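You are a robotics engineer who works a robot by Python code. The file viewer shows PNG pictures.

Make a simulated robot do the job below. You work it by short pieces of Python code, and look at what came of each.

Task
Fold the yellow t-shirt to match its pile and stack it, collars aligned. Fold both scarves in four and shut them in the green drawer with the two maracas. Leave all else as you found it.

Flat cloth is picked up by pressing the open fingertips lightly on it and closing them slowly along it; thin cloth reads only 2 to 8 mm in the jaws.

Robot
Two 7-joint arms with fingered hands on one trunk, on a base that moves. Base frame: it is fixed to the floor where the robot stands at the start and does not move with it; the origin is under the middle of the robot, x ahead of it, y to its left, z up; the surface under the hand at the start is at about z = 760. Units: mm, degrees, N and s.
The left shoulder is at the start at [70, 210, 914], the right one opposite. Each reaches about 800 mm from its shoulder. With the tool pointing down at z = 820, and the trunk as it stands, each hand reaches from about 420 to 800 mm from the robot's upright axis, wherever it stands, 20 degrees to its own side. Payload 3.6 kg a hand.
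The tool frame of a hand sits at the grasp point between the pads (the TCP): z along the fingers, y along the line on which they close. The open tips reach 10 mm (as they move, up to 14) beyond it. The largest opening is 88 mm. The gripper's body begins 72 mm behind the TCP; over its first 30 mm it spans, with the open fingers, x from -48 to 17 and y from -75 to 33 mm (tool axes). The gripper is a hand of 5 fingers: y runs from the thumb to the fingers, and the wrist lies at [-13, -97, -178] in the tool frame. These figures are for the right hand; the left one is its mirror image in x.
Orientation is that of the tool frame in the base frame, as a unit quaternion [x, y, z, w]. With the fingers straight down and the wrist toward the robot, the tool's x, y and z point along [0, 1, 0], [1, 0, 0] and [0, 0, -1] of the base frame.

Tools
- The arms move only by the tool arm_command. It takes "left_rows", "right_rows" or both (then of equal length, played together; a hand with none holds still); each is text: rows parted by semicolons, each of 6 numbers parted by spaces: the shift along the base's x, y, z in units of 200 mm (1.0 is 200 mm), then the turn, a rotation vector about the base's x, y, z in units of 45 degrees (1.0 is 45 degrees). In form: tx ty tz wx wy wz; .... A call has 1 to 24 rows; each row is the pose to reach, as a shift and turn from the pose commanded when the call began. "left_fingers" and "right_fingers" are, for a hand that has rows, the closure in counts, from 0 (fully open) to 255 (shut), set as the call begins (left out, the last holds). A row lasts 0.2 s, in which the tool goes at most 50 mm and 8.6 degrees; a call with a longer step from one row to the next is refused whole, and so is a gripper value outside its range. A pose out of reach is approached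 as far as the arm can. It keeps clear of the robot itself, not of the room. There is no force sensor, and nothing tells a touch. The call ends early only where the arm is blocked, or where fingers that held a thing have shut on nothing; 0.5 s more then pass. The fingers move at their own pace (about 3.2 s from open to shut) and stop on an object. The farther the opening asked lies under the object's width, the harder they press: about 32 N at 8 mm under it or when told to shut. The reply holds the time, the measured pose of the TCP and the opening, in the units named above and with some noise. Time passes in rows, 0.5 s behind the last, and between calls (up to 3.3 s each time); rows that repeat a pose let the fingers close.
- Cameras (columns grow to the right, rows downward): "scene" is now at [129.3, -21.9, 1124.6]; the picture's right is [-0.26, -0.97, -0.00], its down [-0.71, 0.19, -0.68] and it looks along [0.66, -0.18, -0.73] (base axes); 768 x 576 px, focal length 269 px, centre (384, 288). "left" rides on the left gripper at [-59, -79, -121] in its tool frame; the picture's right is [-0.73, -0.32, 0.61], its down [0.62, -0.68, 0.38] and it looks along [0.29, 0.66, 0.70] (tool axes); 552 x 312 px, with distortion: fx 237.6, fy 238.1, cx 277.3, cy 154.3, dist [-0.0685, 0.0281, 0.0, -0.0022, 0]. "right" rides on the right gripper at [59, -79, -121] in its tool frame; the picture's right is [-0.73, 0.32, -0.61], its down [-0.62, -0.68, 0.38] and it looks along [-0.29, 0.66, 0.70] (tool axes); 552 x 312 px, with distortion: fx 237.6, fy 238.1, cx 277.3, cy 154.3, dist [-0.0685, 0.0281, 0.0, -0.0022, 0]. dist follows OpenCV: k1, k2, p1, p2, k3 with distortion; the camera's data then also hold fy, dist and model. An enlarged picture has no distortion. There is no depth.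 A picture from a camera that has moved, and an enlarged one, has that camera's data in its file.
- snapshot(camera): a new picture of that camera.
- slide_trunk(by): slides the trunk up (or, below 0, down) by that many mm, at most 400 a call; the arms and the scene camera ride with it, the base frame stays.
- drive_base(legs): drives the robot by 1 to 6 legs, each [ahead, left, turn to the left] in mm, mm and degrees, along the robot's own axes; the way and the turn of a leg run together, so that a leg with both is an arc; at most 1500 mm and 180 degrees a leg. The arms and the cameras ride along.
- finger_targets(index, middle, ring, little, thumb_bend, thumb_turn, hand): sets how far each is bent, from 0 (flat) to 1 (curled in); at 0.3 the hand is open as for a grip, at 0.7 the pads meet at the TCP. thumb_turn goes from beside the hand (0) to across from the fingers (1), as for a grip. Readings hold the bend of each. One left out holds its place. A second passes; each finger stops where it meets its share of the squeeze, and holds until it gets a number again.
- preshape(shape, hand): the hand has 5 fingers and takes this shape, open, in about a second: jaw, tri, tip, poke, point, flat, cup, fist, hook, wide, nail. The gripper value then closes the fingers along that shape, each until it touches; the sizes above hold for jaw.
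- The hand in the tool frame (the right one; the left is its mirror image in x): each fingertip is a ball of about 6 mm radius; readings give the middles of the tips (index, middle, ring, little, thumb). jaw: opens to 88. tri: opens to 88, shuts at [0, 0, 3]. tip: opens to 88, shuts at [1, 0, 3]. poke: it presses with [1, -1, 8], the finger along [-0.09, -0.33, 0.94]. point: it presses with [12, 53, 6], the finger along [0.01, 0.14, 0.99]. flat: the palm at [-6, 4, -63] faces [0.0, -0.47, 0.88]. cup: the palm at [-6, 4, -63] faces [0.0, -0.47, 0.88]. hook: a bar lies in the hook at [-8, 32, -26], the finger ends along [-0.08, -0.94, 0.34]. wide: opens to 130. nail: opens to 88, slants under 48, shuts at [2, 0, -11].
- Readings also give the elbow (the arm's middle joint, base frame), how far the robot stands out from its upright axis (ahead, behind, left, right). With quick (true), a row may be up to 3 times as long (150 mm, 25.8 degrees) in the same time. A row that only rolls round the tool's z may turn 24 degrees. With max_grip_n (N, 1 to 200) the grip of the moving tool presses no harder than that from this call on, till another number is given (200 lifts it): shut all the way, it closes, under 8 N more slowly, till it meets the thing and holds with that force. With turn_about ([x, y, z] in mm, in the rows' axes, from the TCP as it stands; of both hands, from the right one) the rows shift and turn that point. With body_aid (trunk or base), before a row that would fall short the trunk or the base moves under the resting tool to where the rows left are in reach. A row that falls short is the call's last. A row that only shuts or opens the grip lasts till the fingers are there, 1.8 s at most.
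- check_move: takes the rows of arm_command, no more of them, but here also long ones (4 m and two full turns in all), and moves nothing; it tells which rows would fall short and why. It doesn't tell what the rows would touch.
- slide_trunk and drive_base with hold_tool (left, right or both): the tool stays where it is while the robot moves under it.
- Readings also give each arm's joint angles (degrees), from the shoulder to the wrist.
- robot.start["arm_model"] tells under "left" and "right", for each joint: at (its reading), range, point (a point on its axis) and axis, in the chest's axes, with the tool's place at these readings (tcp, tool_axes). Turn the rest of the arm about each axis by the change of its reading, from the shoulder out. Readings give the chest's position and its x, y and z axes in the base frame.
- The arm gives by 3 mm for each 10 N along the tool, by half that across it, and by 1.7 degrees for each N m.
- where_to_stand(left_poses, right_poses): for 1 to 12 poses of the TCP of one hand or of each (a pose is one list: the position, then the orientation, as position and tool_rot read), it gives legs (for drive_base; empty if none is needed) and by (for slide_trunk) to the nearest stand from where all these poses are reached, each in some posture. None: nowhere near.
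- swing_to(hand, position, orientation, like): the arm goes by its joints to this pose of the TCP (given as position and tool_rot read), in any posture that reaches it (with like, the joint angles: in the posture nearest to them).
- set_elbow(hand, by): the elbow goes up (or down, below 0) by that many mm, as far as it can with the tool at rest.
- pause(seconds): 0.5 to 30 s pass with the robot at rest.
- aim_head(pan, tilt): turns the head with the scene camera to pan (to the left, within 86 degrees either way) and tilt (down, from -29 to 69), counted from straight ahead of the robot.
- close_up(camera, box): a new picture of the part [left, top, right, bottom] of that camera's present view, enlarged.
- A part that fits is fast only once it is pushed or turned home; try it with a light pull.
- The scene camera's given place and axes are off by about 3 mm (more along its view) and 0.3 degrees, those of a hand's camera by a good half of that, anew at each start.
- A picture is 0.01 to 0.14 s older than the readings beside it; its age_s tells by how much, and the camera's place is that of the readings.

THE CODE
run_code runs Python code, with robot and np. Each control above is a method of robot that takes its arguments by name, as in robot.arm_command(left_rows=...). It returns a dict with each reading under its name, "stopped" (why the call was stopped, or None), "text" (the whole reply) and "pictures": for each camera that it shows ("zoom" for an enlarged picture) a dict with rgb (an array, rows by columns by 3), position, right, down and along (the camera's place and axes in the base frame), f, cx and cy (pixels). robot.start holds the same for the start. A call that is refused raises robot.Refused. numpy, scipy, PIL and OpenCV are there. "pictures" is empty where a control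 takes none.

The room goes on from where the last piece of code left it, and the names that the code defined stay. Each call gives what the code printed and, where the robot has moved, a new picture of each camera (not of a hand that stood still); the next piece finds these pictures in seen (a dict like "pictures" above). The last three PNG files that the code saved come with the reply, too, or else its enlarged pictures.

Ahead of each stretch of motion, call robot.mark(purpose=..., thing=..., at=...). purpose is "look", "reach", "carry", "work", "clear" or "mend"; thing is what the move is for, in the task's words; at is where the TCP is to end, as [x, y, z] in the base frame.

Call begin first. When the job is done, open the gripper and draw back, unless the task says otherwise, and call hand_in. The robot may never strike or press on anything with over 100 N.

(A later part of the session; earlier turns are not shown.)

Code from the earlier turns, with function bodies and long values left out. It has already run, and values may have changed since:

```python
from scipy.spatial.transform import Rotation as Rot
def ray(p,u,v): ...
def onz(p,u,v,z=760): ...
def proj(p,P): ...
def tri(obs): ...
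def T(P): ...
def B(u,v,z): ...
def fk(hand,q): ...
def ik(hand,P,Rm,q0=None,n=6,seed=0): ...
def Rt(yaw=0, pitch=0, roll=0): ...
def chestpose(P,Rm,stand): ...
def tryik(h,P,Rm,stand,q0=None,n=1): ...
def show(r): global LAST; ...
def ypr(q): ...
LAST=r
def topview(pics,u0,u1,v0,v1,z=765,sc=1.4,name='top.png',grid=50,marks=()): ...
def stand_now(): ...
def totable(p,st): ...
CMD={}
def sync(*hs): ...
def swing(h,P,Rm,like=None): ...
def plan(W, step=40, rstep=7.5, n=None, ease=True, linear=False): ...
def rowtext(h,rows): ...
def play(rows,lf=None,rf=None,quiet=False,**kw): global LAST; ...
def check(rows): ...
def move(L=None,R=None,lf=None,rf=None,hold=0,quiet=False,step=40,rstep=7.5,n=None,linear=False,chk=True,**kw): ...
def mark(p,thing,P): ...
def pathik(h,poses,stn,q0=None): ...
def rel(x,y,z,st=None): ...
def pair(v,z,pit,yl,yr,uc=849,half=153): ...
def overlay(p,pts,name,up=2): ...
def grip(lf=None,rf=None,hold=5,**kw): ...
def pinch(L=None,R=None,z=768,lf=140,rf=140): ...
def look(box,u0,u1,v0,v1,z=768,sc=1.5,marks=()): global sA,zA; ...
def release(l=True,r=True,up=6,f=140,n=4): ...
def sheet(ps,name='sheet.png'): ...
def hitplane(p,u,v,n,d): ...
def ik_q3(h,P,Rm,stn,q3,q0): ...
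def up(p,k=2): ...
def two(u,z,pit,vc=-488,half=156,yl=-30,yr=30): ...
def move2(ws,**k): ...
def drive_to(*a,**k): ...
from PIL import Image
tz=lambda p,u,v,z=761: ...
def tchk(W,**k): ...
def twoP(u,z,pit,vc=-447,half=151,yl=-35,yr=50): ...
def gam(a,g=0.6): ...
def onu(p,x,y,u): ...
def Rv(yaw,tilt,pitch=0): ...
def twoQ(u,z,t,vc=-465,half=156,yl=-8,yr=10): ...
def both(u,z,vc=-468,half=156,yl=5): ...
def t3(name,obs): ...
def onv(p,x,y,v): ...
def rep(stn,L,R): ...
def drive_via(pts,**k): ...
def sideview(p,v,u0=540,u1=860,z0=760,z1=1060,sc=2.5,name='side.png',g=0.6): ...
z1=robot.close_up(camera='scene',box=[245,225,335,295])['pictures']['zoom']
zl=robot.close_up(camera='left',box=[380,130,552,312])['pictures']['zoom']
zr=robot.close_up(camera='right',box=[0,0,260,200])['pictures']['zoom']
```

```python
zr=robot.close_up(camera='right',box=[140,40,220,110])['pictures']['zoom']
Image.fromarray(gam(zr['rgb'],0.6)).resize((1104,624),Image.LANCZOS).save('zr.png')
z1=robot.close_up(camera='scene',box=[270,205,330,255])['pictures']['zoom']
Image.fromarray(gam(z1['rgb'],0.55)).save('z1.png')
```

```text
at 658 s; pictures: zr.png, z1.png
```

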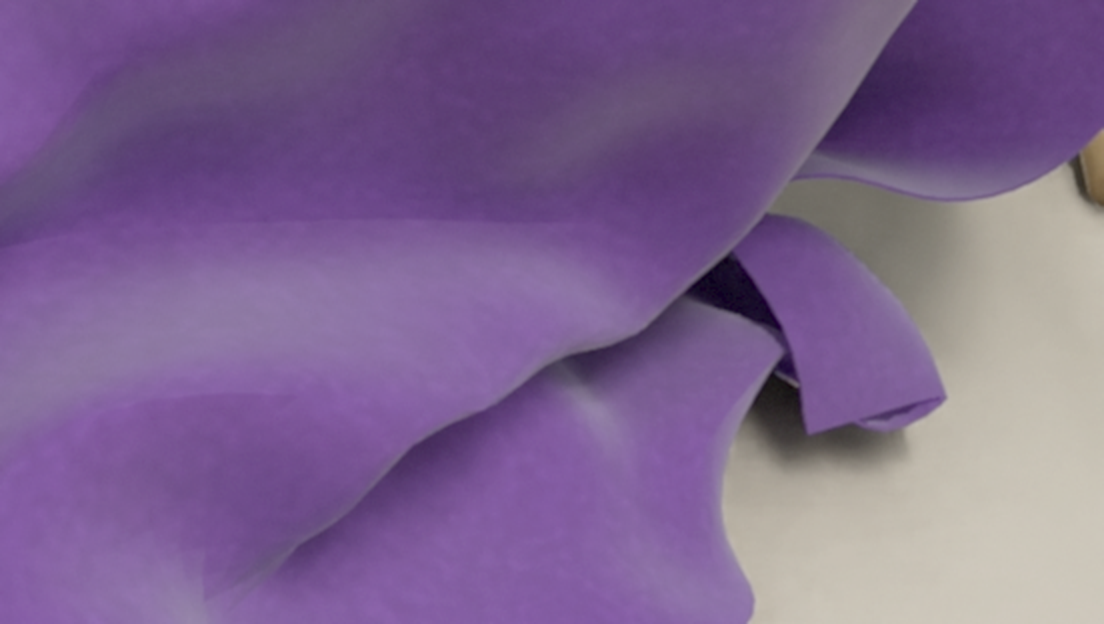

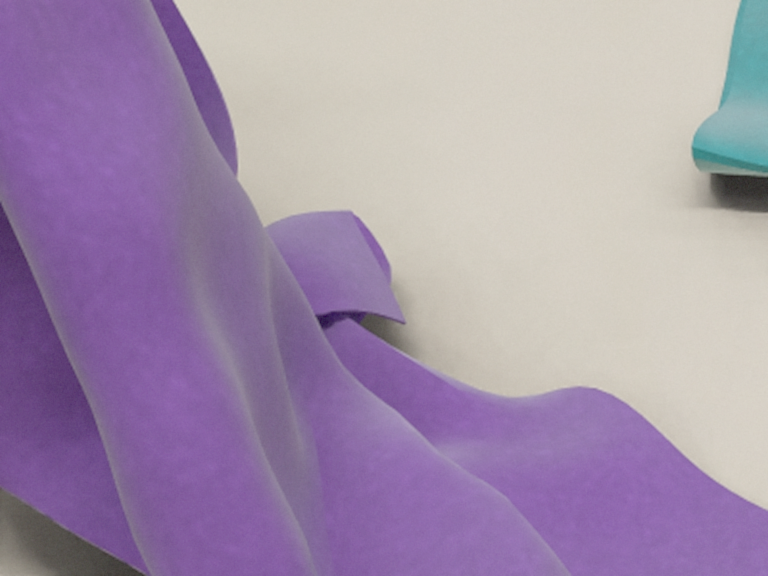

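```python
a=t3('tip',[(z1,404,322),(zr,807/2,433/2)])
b=t3('fold end',[(z1,352,211),(zr,945/2,398/2)])
c=t3('under end',[(z1,390,268),(zr,895/2,430/2)])
d=t3('near edge root',[(z1,318,316),(zr,735/2,255/2)])
e=t3('far root',[(z1,268,226),(zr,810/2,225/2)])
f=t3('sheet hump',[(z1,350,319),(zr,783/2,350/2)])
g=t3('upper fold',[(z1,236,165),(zr,950/2,200/2)])
```

```text
tip [ 802.9 -260.9  775.8] [2.1 2.1]
fold end [ 832.4 -245.4  780.4] [2.1 2.1]
under end [ 821.2 -254.2  775.7] [0.9 0.9]
near edge root [ 777.5 -254.4  802.5] [2.1 2.1]
far root [ 792.8 -243.8  808.5] [5.3 5.3]
sheet hump [ 794.6 -253.1  785.3] [1.8 1.8]
upper fold [ 816.9 -231.1  810. ] [0. 0.]
at 658 s; pictures: none, as the robot has not moved
```

```python
h=t3('hump',[(z1,585,386),(zr,752/2,608/2)])
P=h[:2]+np.array([-0.75,0.66])*17;print(P)
mark('reach','purple scarf',[P[0],P[1],768])
WR=[([P[0]+5,P[1]-60,850],Rt(48,3)),([P[0],P[1],800],Rt(47,1)),([P[0],P[1],768],None)]
res=tchk({'right':WR});print(res)
if 'every row' in res[0]:
    r=move(R=WR,rf=130,step=26,quiet=True);print(r['right_position'][2])
    r=grip(None,255,hold=1,max_grip_n=15);print(r['right_fingertips'])
    mark('work','purple scarf',[760,-380,900])
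    r=move(L=[([845,-172,1005],None),([800,-190,1050],Rt(-34,32))],R=[([P[0],P[1]-3,800],None),([755,-400,920],Rt(42,16))],step=28)
    look(None,570,900,-560,-60,z=765,sc=1.5)
```

```text
hump [ 787.  -301.8  772.6] [2.2 2.2]
[ 774.2 -290.5]
['every row is in reach']
770.4
t 663.8 stopped None base [ 193.3 -466.4] 0.0 zc 1058.5
  left [ 849.3 -169.9 1000.5] ypr [-36.   28.    0.5] gap 0.0 q [ 95.6  61.2 -88.   79.3 118.7 -36.5 -30.7] el [ 433.3   -0.4 1076. ]
  right [ 773.8 -288.4  771.3] ypr [47.   1.1 -0.1] gap 0.0 q [ 77.7  -5.9 -92.6  56.4  66.4 -46.   22.7] el [ 556.9 -615.5  993. ]
  >> ["right joints allow a turn about the tool's z of: [60.0, -30.0]"]
[[4.4, 0.7, 3.5], [-7.7, 2.0, 3.2], [-22.6, -1.3, -0.1], [-35.1, -0.1, -10.5], [-1.1, -9.6, 2.5]]
t 666.7 stopped None base [ 193.3 -466.4] 0.0 zc 1059.8
  left [ 799.4 -189.7 1050.2] ypr [-34.1  32.    0. ] gap 0.0 q [102.6  69.8 -89.5  96.4 107.7 -33.5 -12.7] el [ 390.8   22.3 1089. ]
  right [ 754.2 -399.2  920.8] ypr [41.9 15.8 -0.2] gap 0.0 q [ 86.9  24.7 -85.  100.3  53.4 -51.9  44.7] el [ 552.4 -778.4 1047. ]
  >> ["left joints allow a turn about the tool's z of: [70.0, 0.0]", "right joints allow a turn about the tool's z of: [120.0, -90.0]"]
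at 668 s; pictures: scene, right, left, top.png, z.png
```

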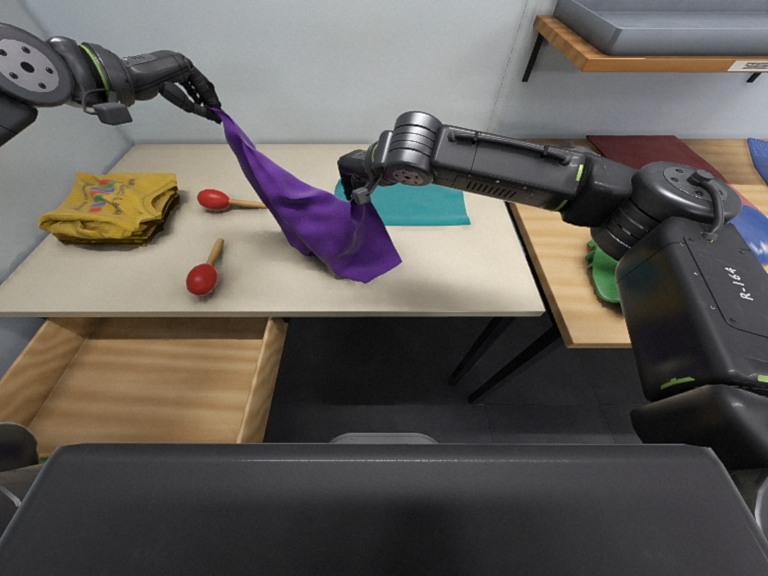

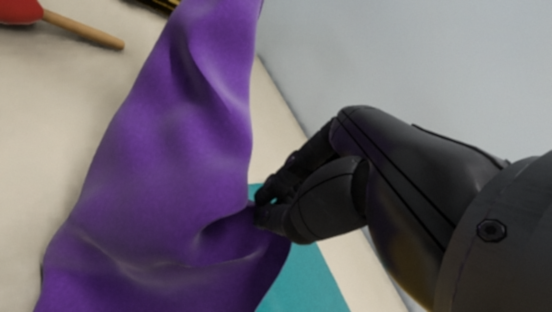

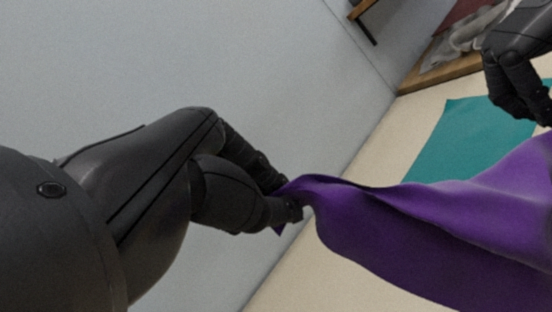

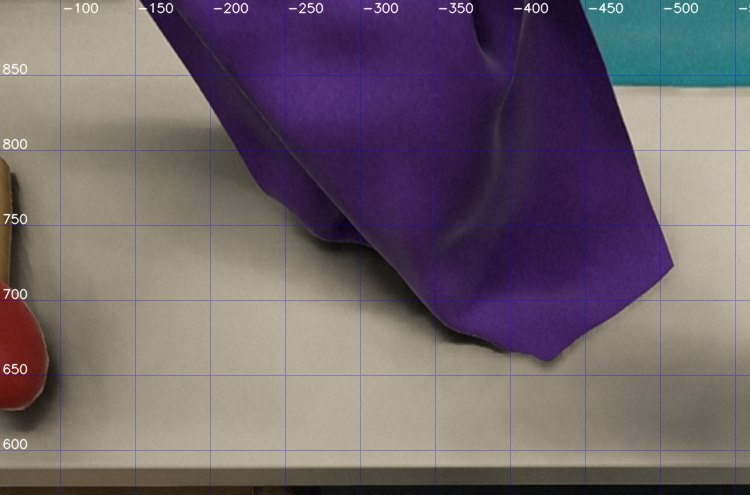

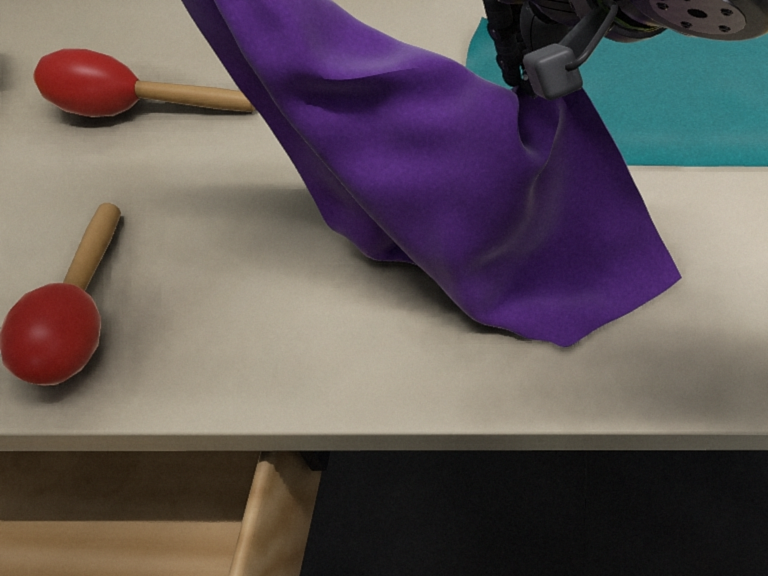

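```python
mark('work','purple scarf',[760,-622,1100])
r=move(L=[([775,-240,1110],Rt(-34,38)),([760,-290,1160],Rt(-34,44))],R=[([755,-520,1020],Rt(36,28)),([760,-622,1100],Rt(32,38))],step=32,hold=4)
zs=robot.close_up(camera='scene',box=[230,0,540,300])['pictures']['zoom']
Image.fromarray(gam(zs['rgb'],0.65)).save('z.png')
```

```text
t 671.3 stopped None base [ 193.3 -466.4] 0.0 zc 1059.1
  left [ 759.  -289.7 1160.8] ypr [-34.4  44.    0.3] gap 0.0 q [114.5  66.  -88.7 110.7  81.  -30.3  25.9] el [ 398.5   12.9 1123. ]
  right [ 759.1 -621.6 1100.6] ypr [32.1 37.8 -0.5] gap 0.0 q [ 95.5  63.2 -72.8 115.5  66.7 -40.7  34.4] el [ 423.7 -937.7 1084. ]
  >> ["left joints allow a turn about the tool's z of: [0.0, -150.0]", "right joints allow a turn about the tool's z of: [160.0, -100.0]"]
at 672 s; pictures: scene, right, left, z.png
```

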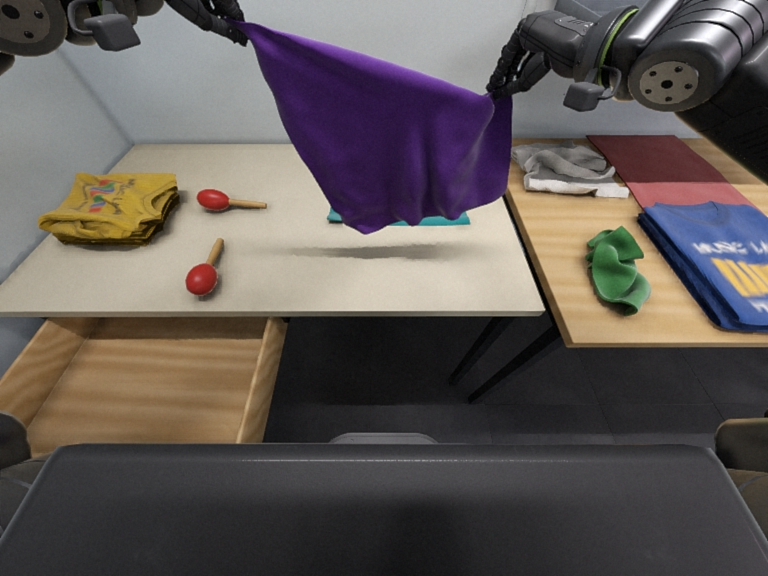

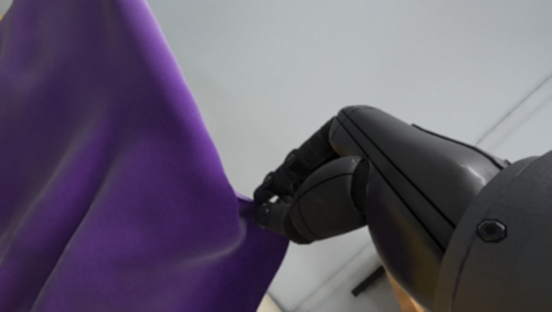

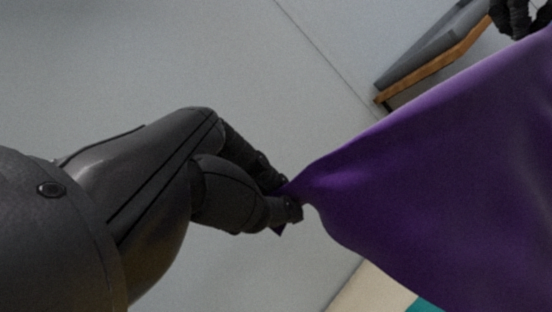

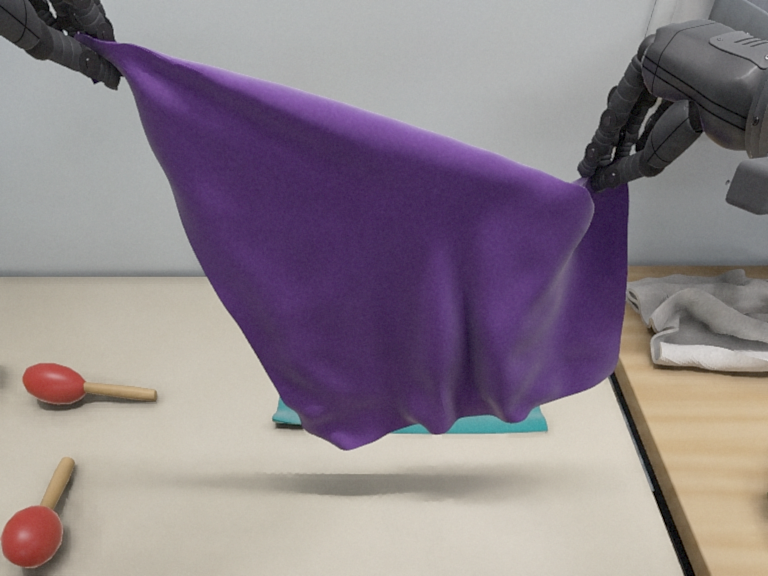

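```python
mark('work','purple scarf',[670,-615,930])
r=move(L=[([800,-285,1125],Rt(-34,42)),([790,-282,1080],Rt(-35,38)),([730,-280,1020],Rt(-38,30)),([675,-282,975],Rt(-42,22))],
       R=[([800,-617,1075],Rt(32,36)),([790,-614,1035],Rt(32,33)),([730,-612,975],Rt(34,25)),([672,-612,930],Rt(36,16))],step=28,hold=1)
look(None,570,900,-720,-200,z=763,sc=1.8)
zl=robot.snapshot(camera='left')['pictures']['left']
```

```text
t 674.5 stopped None base [ 193.3 -466.4] 0.0 zc 1059.0
  left [ 674.1 -282.3  975.4] ypr [-41.9  22.1  -0.2] gap 0.0 q [107.3  76.9 -99.6 127.3  85.1 -35.2  14.5] el [ 355.9   36.6 1084. ]
  right [ 671.1 -611.9  930.3] ypr [36.1 15.8 -0.1] gap 0.0 q [ 85.2  68.2 -81.1 131.   62.7 -48.6  36.9] el [ 403.3 -950.5 1052. ]
  >> ["left joints allow a turn about the tool's z of: [120.0, -170.0]", "right joints allow a turn about the tool's z of: [150.0, -170.0]"]
at 675 s; pictures: scene, right, left, top.png, z.png
```

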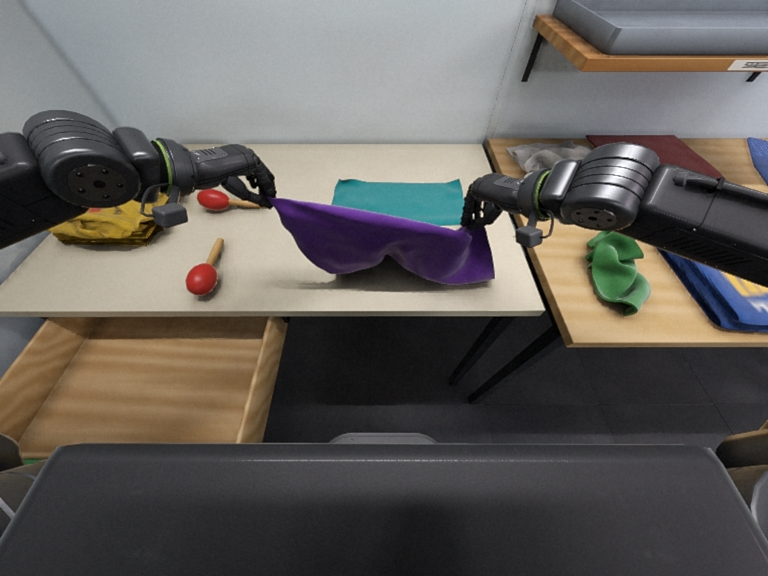

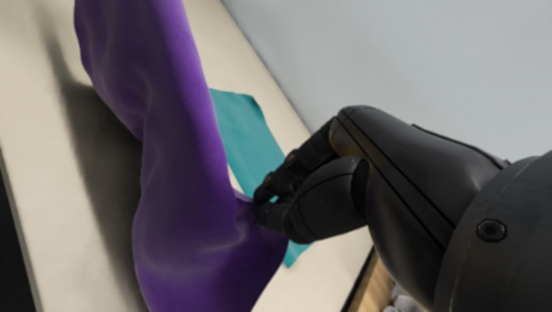

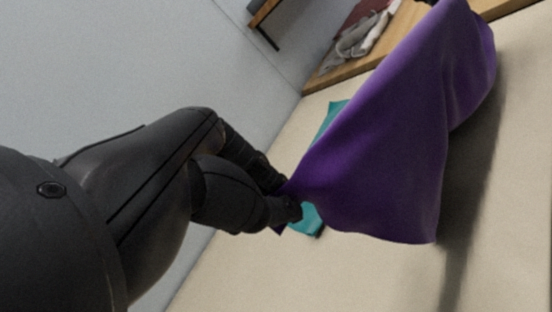

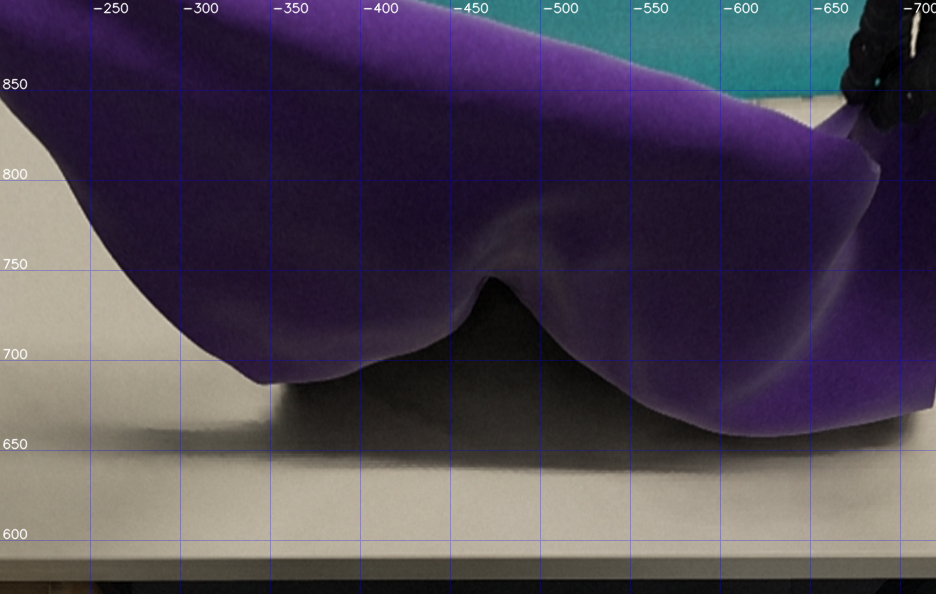

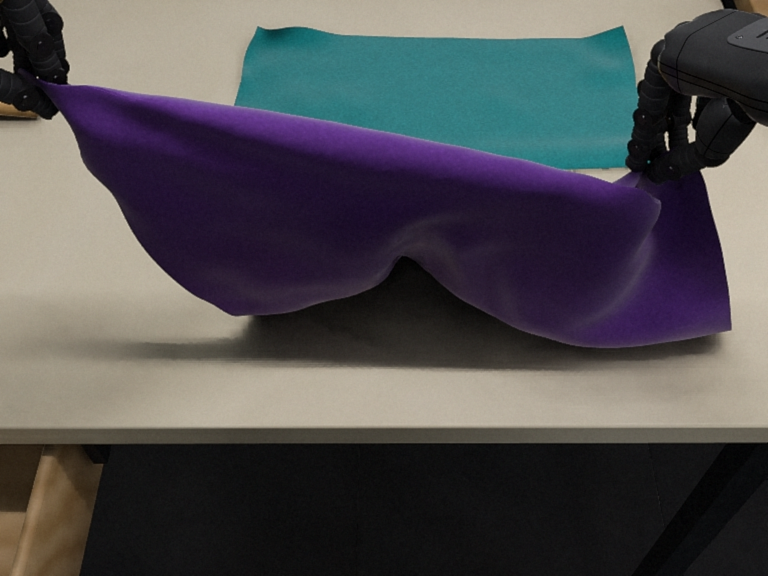

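```python
r=move(L=[([628,-280,895],Rt(-48,12))],R=[([628,-606,850],Rt(38,6))],step=24,hold=1)
look(None,570,900,-720,-200,z=763,sc=1.8)
```

```text
t 676.3 stopped None base [ 193.3 -466.4] 0.0 zc 1058.6
  left [ 626.9 -279.5  895. ] ypr [-48.   12.1  -0.2] gap 0.0 q [ 100.6   79.2 -103.4  132.    83.9  -37.5    7.4] el [ 345.6   40.  1068. ]
  right [ 626.8 -605.5  850.6] ypr [38.   6.1 -0.2] gap 0.0 q [ 79.9  66.7 -88.  135.1  55.5 -52.   40.3] el [ 408.6 -947.  1034. ]
  >> ["left joints allow a turn about the tool's z of: [170.0, -160.0]", "right joints allow a turn about the tool's z of: [140.0, -190.0]"]
at 677 s; pictures: scene, right, left, top.png, z.png
```

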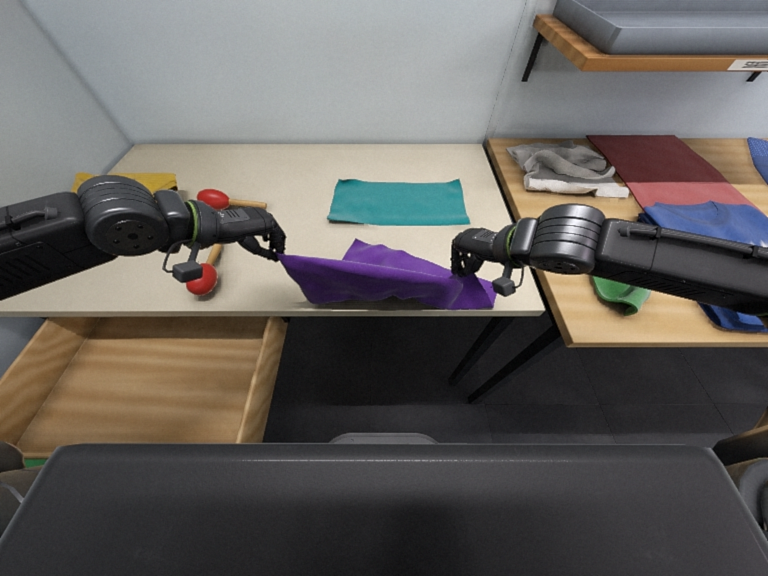

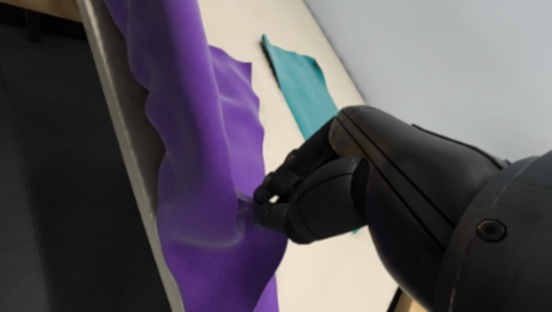

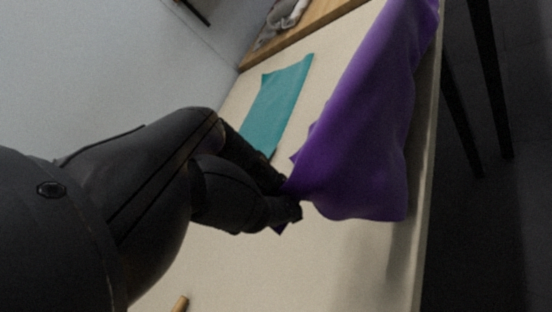

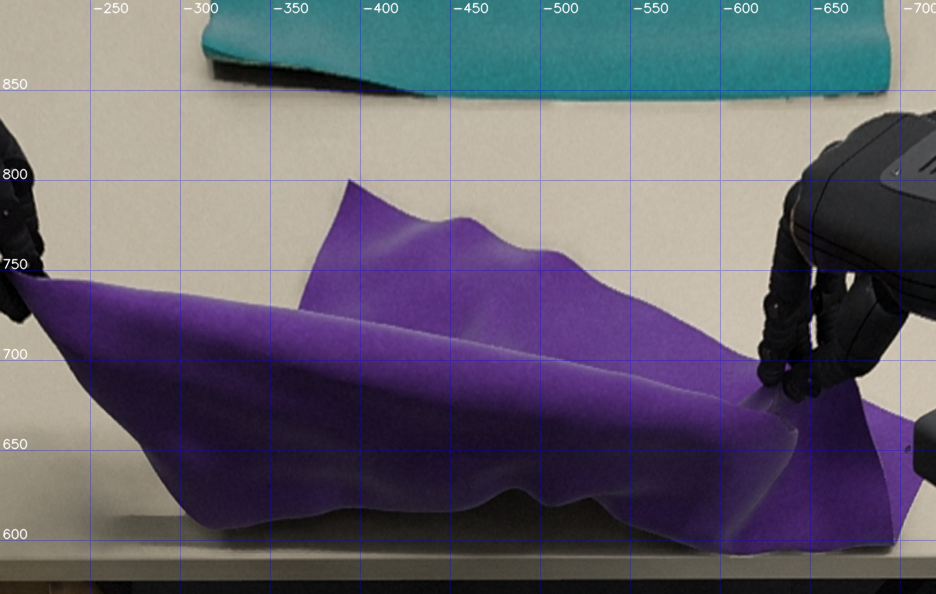

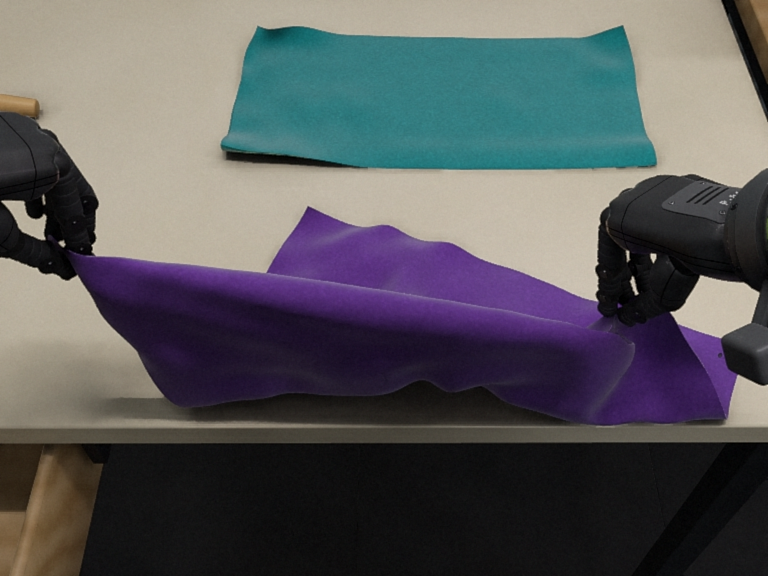

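```python
X=t3('X',[(zA,308,207),(seen['right'],251,63)])
print(LAST['left_fingertips'])
mark('mend','purple scarf',[762,-410,766.5])
r=move(L=[([640,-280,890],None)],R=[([655,-600,800],Rt(40,2))],step=24,quiet=True)
r=move(R=[([656,-600,802],None),([665,-595,840],None),([740,-470,845],Rt(44,1))],rf=142,n=10,quiet=True)
look(None,570,900,-720,-200,z=763,sc=1.8)
```

```text
X [ 785.6 -394.8  774.1] [2.4 2.4]
[[-5.8, 1.9, 2.9], [6.1, -0.6, 3.8], [24.5, -1.4, -0.2], [35.8, -0.1, -11.1], [-0.8, -8.0, 4.6]]
at 681 s; pictures: scene, right, left, top.png, z.png
```

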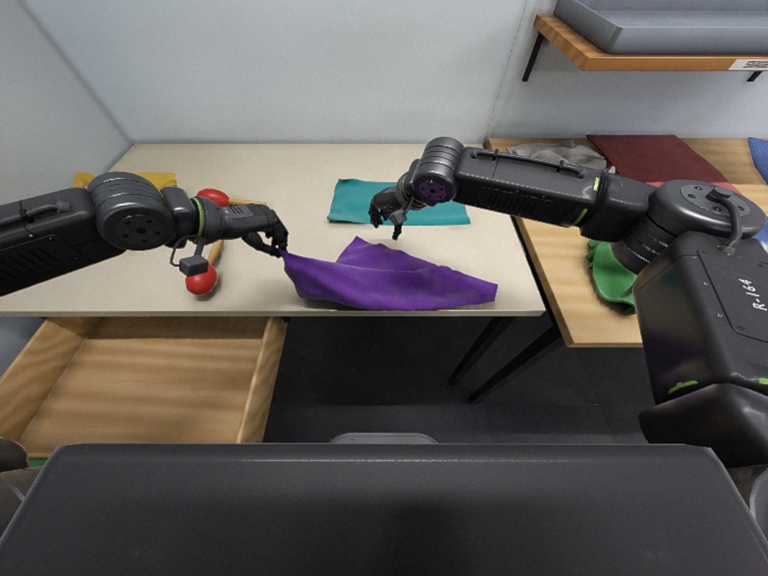

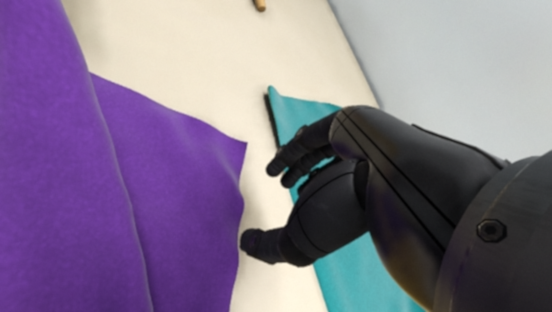

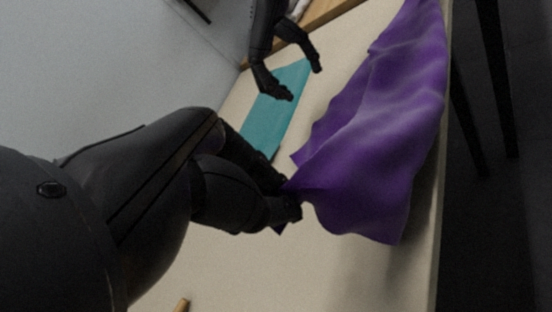

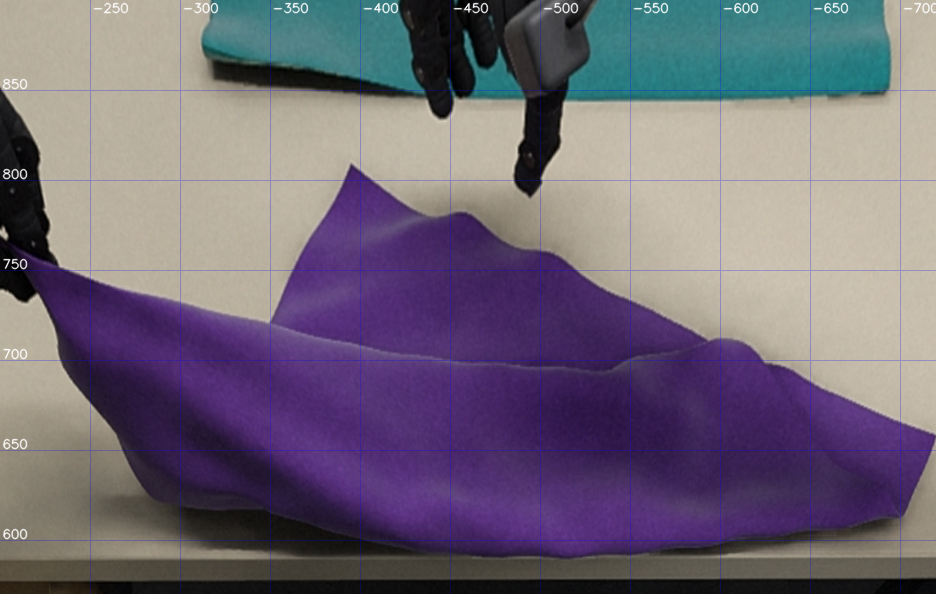

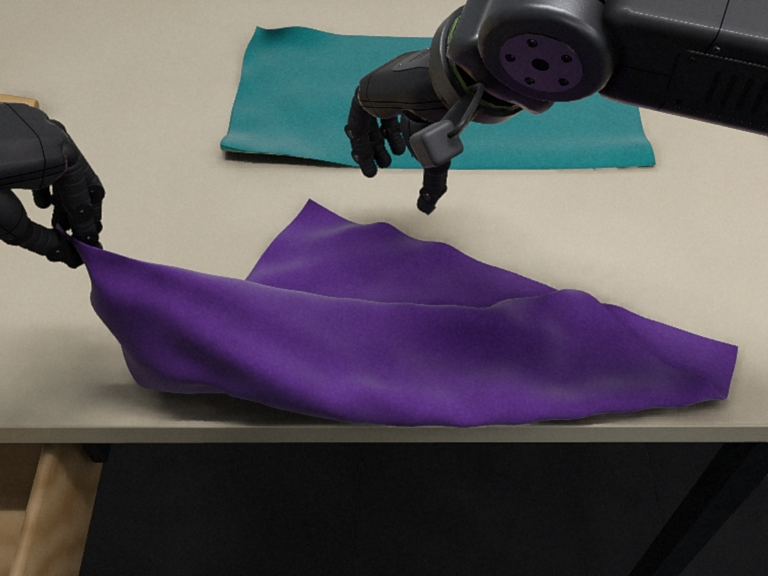

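```python
X=t3('X',[(zA,310,199),(seen['right'],247,142)])
P=X[:2]+np.array([-0.92,-0.38])*34;print(P)
r=move(R=[([P[0],P[1]-4,800],None),([P[0],P[1],766.5],Rt(44,0.8))],step=22,quiet=True);print(r['right_position'][2])
r=grip(None,255,hold=1,max_grip_n=15);print(r['right_fingertips'])
mark('work','purple scarf',[755,-450,850])
r=move(R=[([P[0],P[1]-2,790],None),([755,-450,850],Rt(38,10))],step=25)
look(None,570,900,-720,-200,z=763,sc=1.5)
```

```text
X [ 787.8 -398.8  782.1] [1.5 1.5]
[ 756.6 -411.7]
770.3
t 684.5 stopped None base [ 193.3 -466.4] 0.0 zc 1059.1
  left [ 638.8 -279.5  890.9] ypr [-48.   12.2  -0.2] gap 0.0 q [  99.7   77.1 -103.5  129.3   84.2  -36.4    6.5] el [ 356.8   36.8 1069. ]
  right [ 755.6 -410.4  771. ] ypr [43.9  0.8 -0.2] gap 0.0 q [ 77.5  18.2 -92.8  84.7  59.2 -48.7  32.2] el [ 555.6 -744.4  993. ]
  >> ["right joints allow a turn about the tool's z of: [100.0, -70.0]"]
[[5.8, 0.4, 2.6], [-7.9, 1.6, 4.1], [-23.7, -0.9, 1.5], [-35.9, 0.6, -9.6], [-0.6, -10.1, 3.3]]
t 686.2 stopped None base [ 193.3 -466.4] 0.0 zc 1058.5
  left [ 639.3 -279.4  890.5] ypr [-48.   12.2  -0.2] gap 0.0 q [  99.7   77.3 -103.5  129.5   84.3  -36.5    6.5] el [ 355.6   37.5 1068. ]
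  right [ 753.5 -449.3  850.8] ypr [38.   9.8  0. ] gap 0.0 q [ 81.7  30.  -88.1 101.4  51.6 -51.7  44.5] el [ 539.8 -804.6 1019. ]
  >> ["right joints allow a turn about the tool's z of: [130.0, -100.0]"]
at 686 s; pictures: scene, right, top.png, z.png
```

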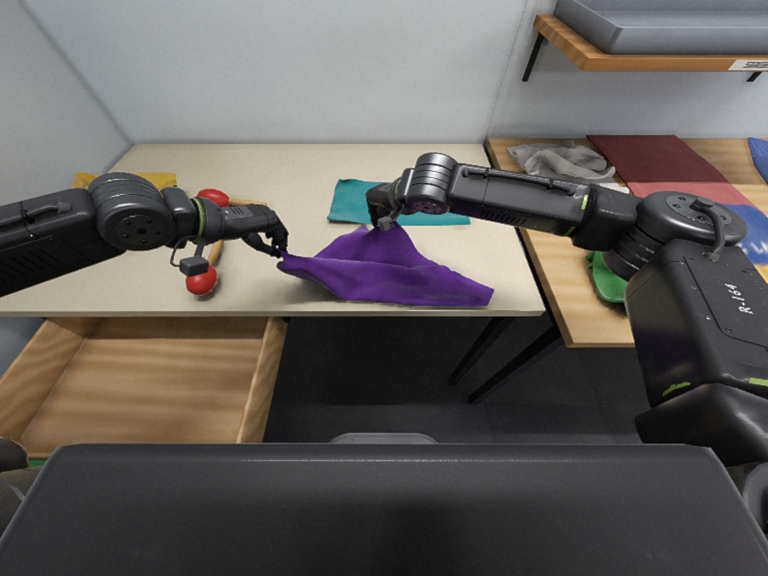

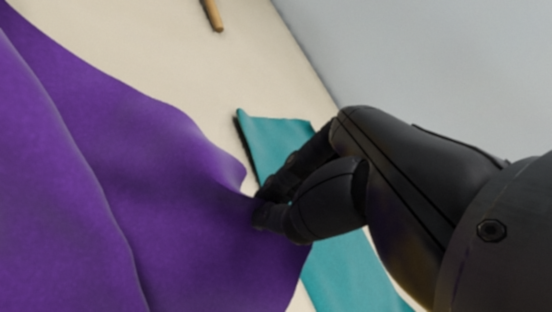

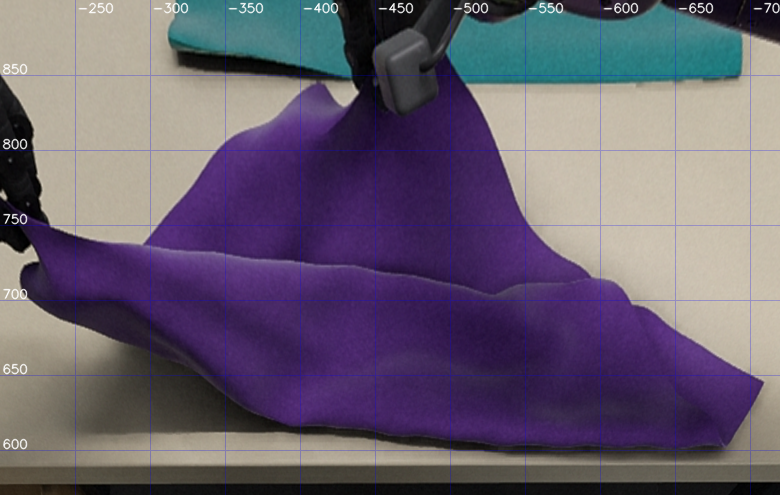

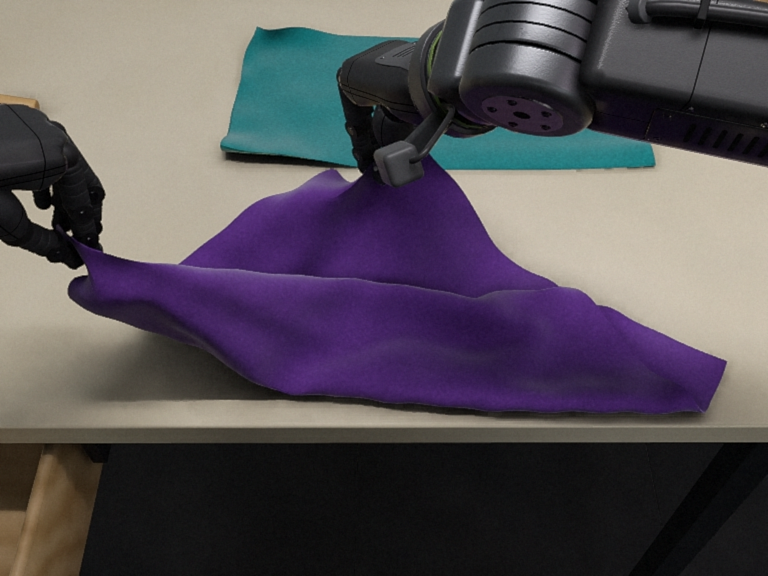

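```python
mark('work','purple scarf',[770,-615,1150])
def twoQ(u,z,t,vc=-465,half=152,yl=-55,yr=14): return ([u,vc+half,z],Rv(yl,t*0.6,t*0.55)),([u,vc-half,z],Rt(yr,t))
lift=[(([680,-290,965],Rv(-50,10,15)),([755,-520,955],Rt(28,22))),(([730,-305,1065],Rv(-53,20,20)),([760,-590,1065],Rt(18,35))),twoQ(770,1155,42)]
r=move2(lift,step=34,hold=3)
zs=robot.close_up(camera='scene',box=[250,0,560,300])['pictures']['zoom']
Image.fromarray(gam(zs['rgb'],0.65)).save('z.png')
```

```text
t 689.3 stopped None base [ 193.3 -466.4] 0.0 zc 1058.3
  left [ 769.4 -312.3 1156.1] ypr [-67.5  35.6  25.4] gap 0.0 q [112.   59.7 -85.9 101.1 110.  -33.9 -24.9] el [ 426.3   -5.4 1128. ]
  right [ 769.4 -616.7 1155.3] ypr [14.1 42.1 -0.3] gap 0.0 q [ 99.2  54.3 -68.2 117.2  45.8 -62.9  56.9] el [ 459.5 -909.3 1101. ]
  >> ["left joints allow a turn about the tool's z of: [70.0, -10.0]", "right joints allow a turn about the tool's z of: [130.0, -130.0]"]
at 690 s; pictures: scene, right, left, z.png
```

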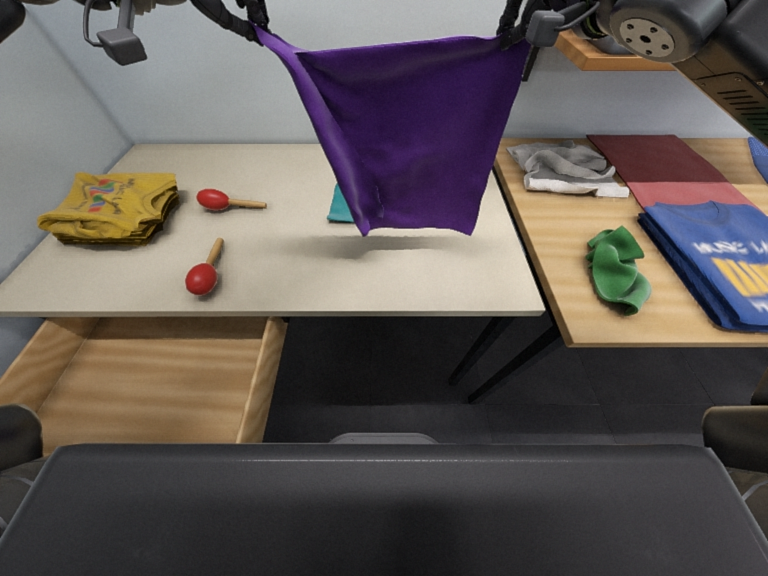

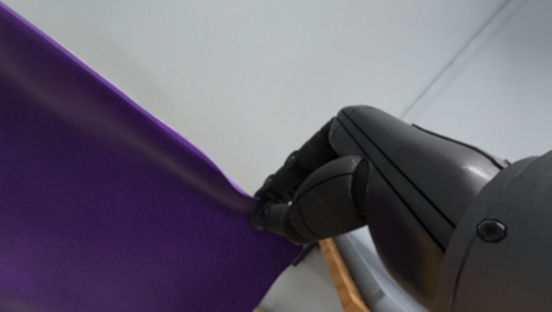

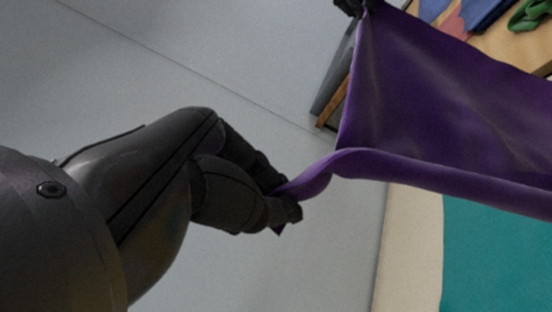

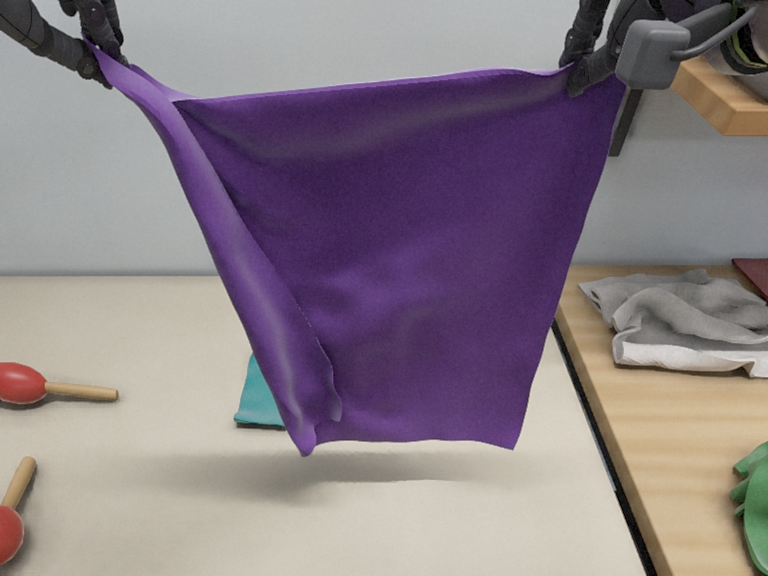

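```python
R0L=CMD['left'][1];ax=np.array([0,-0.75,-0.66]);ax/=np.linalg.norm(ax)
print(R0L.round(2))
for ang in [50,70,90,110,130,150]:
    Rm=Rot.from_rotvec(ax*np.radians(ang)).as_matrix()@R0L
    Rh=Rot.from_rotvec(ax*np.radians(ang/2)).as_matrix()@R0L
    print(ang,Rm[:,2].round(2),Rm[:,1].round(2),tchk({'left':[(CMD['left'][0],Rh),(CMD['left'][0],Rm)]})[0][:150])
for yaw,t in [(-95,45),(-110,45),(-110,65),(-125,65),(-95,70),(-100,85)]:
    Rm=Rv(yaw,t);d=Rot.from_matrix(Rm@R0L.T).as_rotvec()
    print(yaw,t,np.degrees(d@ax).round(),tchk({'left':[(CMD['left'][0],Rm)]})[0][:150])
```

```text
[[ 0.7  0.3  0.6]
 [ 0.6 -0.8 -0.3]
 [ 0.3  0.6 -0.7]]
50 [ 0.6 -0.7 -0.3] [-0.5 -0.7  0.5] every row is in reach
70 [ 0.5 -0.8 -0.1] [-0.8 -0.5  0.3] every row is in reach
90 [ 0.3 -0.9 -0. ] [-0.9 -0.3  0.1] left hand would fall short: row 12, 13 (row 12: joint 5, 6 at its end (1 is at the shoulder); short by 1.0 mm and 9.0 degrees; no clear posture reache
110 [ 0.1 -1.   0. ] [-1.  -0.1 -0.1] left hand would fall short: row 12, 13, 14, 15, 16 (row 12: joint 5, 6 at its end (1 is at the shoulder); short by 1.0 mm and 7.0 degrees; no clear po
130 [-0.1 -1.   0. ] [-0.9  0.1 -0.4] left hand would fall short: row 12, 13, 14, 15, 16, 17, 18, 19 (row 12: joint 5, 6 at its end (1 is at the shoulder); short by 0.0 mm and 6.0 degrees;
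150 [-0.3 -0.9 -0. ] [-0.7  0.3 -0.6] left hand would fall short: row 12, 13, 14, 15, 16, 17, 18, 19, 20, 21, 22 (row 12: joint 5, 6 at its end (1 is at the shoulder); short by 0.0 mm and 
-95 45 22.0 every row is in reach
-110 45 31.0 every row is in reach
-110 65 39.0 every row is in reach
-125 65 47.0 every row is in reach
-95 70 34.0 every row is in reach
-100 85 42.0 every row is in reach
at 691 s; pictures: scene
```

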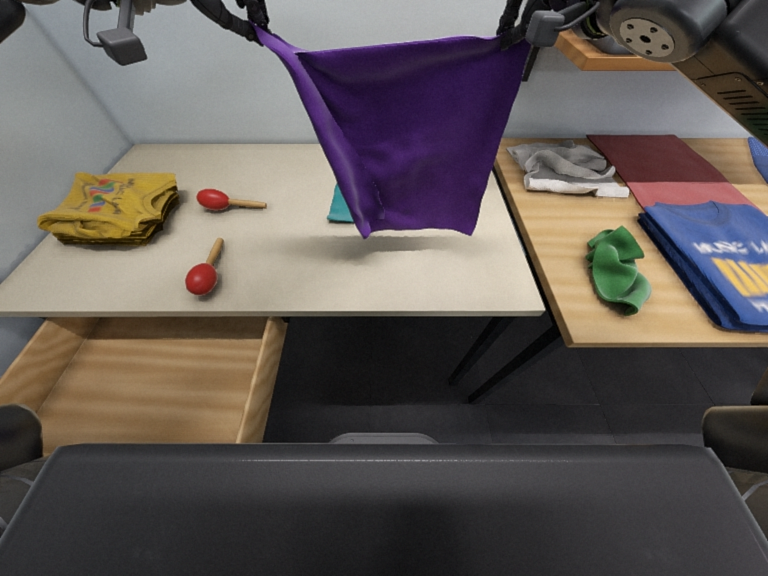

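```python
Rm=Rot.from_rotvec(ax*np.radians(70)).as_matrix()@R0L
Rh=Rot.from_rotvec(ax*np.radians(35)).as_matrix()@R0L
mark('work','purple scarf',[770,-300,1150])
r=move(L=[([770,-307,1152],Rh),([770,-301,1150],Rm)],R=[([770,-619,1152],None),([770,-621,1150],None)],step=20,hold=3)
zs=robot.close_up(camera='scene',box=[230,0,540,300])['pictures']['zoom']
Image.fromarray(gam(zs['rgb'],0.65)).save('z.png')
```

```text
t 693.5 stopped None base [ 193.3 -466.4] 0.0 zc 1059.3
  left [ 769.5 -301.6 1150.8] ypr [-145.1   19.7   81.4] gap 0.0 q [  73.1   41.   -36.1   69.6  147.6  -78.7 -126.8] el [ 500.1  -67.2 1011. ]
  right [ 769.2 -619.8 1150.7] ypr [13.8 42.1  0. ] gap 0.0 q [ 98.3  55.2 -68.2 117.9  45.3 -62.3  57.2] el [ 456.2 -912.3 1099. ]
  >> ["left joints allow a turn about the tool's z of: [20.0, -110.0]", "right joints allow a turn about the tool's z of: [130.0, -130.0]"]
at 694 s; pictures: scene, right, left, z.png
```

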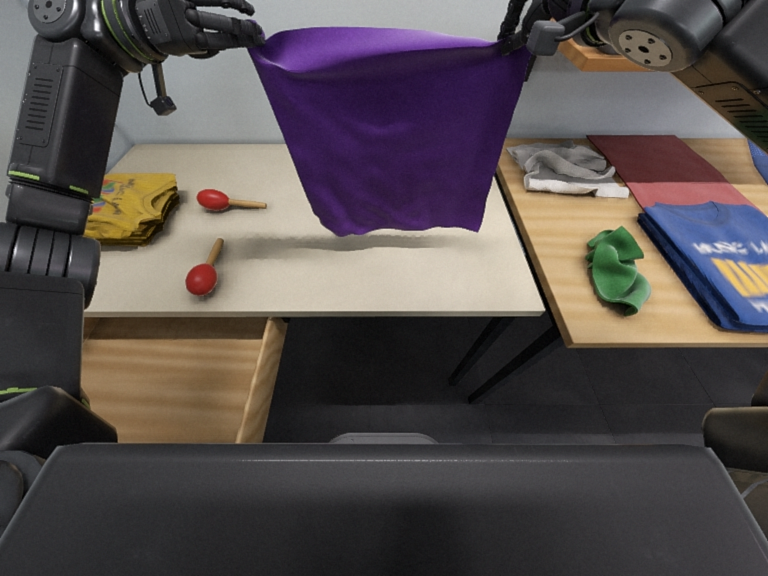

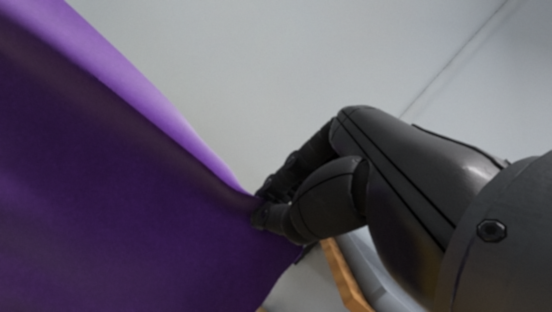

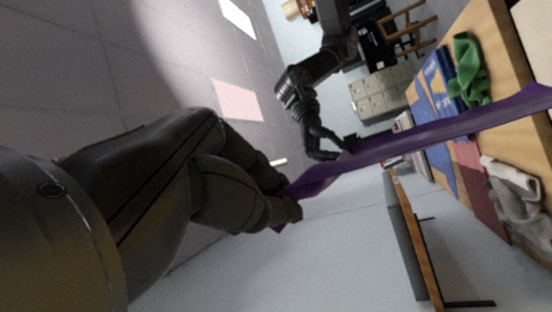

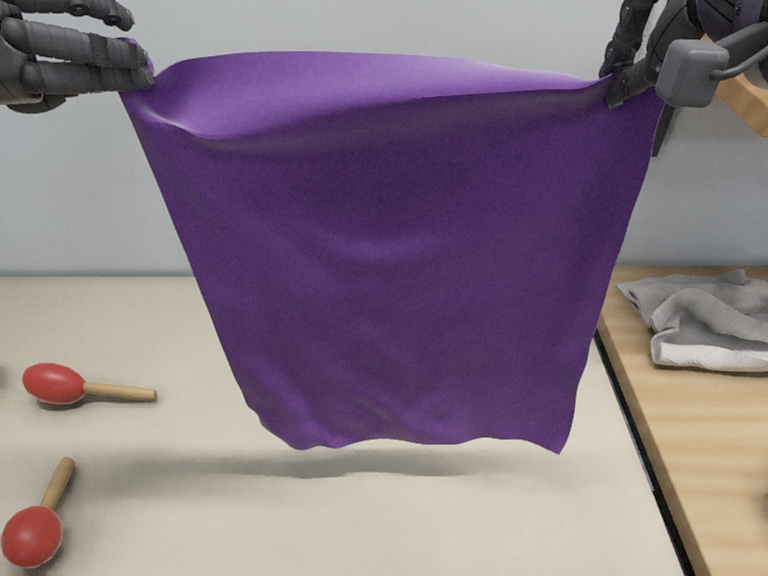

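```python
print([onu(zs,x,y,770).round() for x,y in [(300,448),(420,442),(560,453),(247,405)]])
from scipy.spatial.transform import Slerp
Ra=CMD['left'][1];Rb=Rv(-112,22)
sl=Slerp([0,1],Rot.from_matrix([Ra,Rb]))
def tw(u,z,f,t,vc=-461,half=159,yr=16): return ([u,vc+half,z],sl(f).as_matrix() if f<=1 else Rv(-112+(f-1)*14,22-(f-1)*14)),([u,vc-half,z],Rt(yr,t))
S1=[tw(812,1140,0.15,42),tw(810,1112,0.25,40),tw(770,1078,0.4,35),tw(695,1008,0.65,24,yr=18),tw(637,940,0.9,10,yr=22),tw(624,906,1,5,yr=22)]
S2=[tw(657,894,1.1,4),tw(715,858,1.5,2,yr=10),tw(765,812,1.8,0,yr=4),tw(786,782,2,0,yr=0)]
for W in [S1,S1+S2]:
    res=tchk({'left':[w[0] for w in W],'right':[w[1] for w in W]},step=35);print(res)
if 'every row' in res[0]:
    mark('work','purple scarf',[624,-620,906])
    r=move2(S1,step=26,hold=1)
    look(None,570,900,-760,-240,z=762,sc=1.8)
```

```text
[array([ 770., -367.,  811.]), array([ 770., -511.,  821.]), array([ 770., -683.,  803.]), array([ 770., -317.,  876.])]
['every row is in reach']
['every row is in reach']
t 699.5 stopped None base [ 193.3 -466.4] 0.0 zc 1058.5
  left [ 623.4 -302.7  907.1] ypr [-110.6   -7.7   20.9] gap 0.0 q [ 92.3  65.3 -86.4 122.  108.9 -62.6 -65.3] el [ 415.8   10.4 1067. ]
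  right [ 623.1 -618.3  907.2] ypr [22.   5.2  0.2] gap 0.0 q [ 84.3  65.5 -79.6 140.   58.  -70.   57.2] el [ 415.1 -944.2 1049. ]
  >> ["left joints allow a turn about the tool's z of: [160.0, -60.0]", "right joints allow a turn about the tool's z of: [130.0, -150.0]"]
at 700 s; pictures: scene, right, left, top.png, z.png
```

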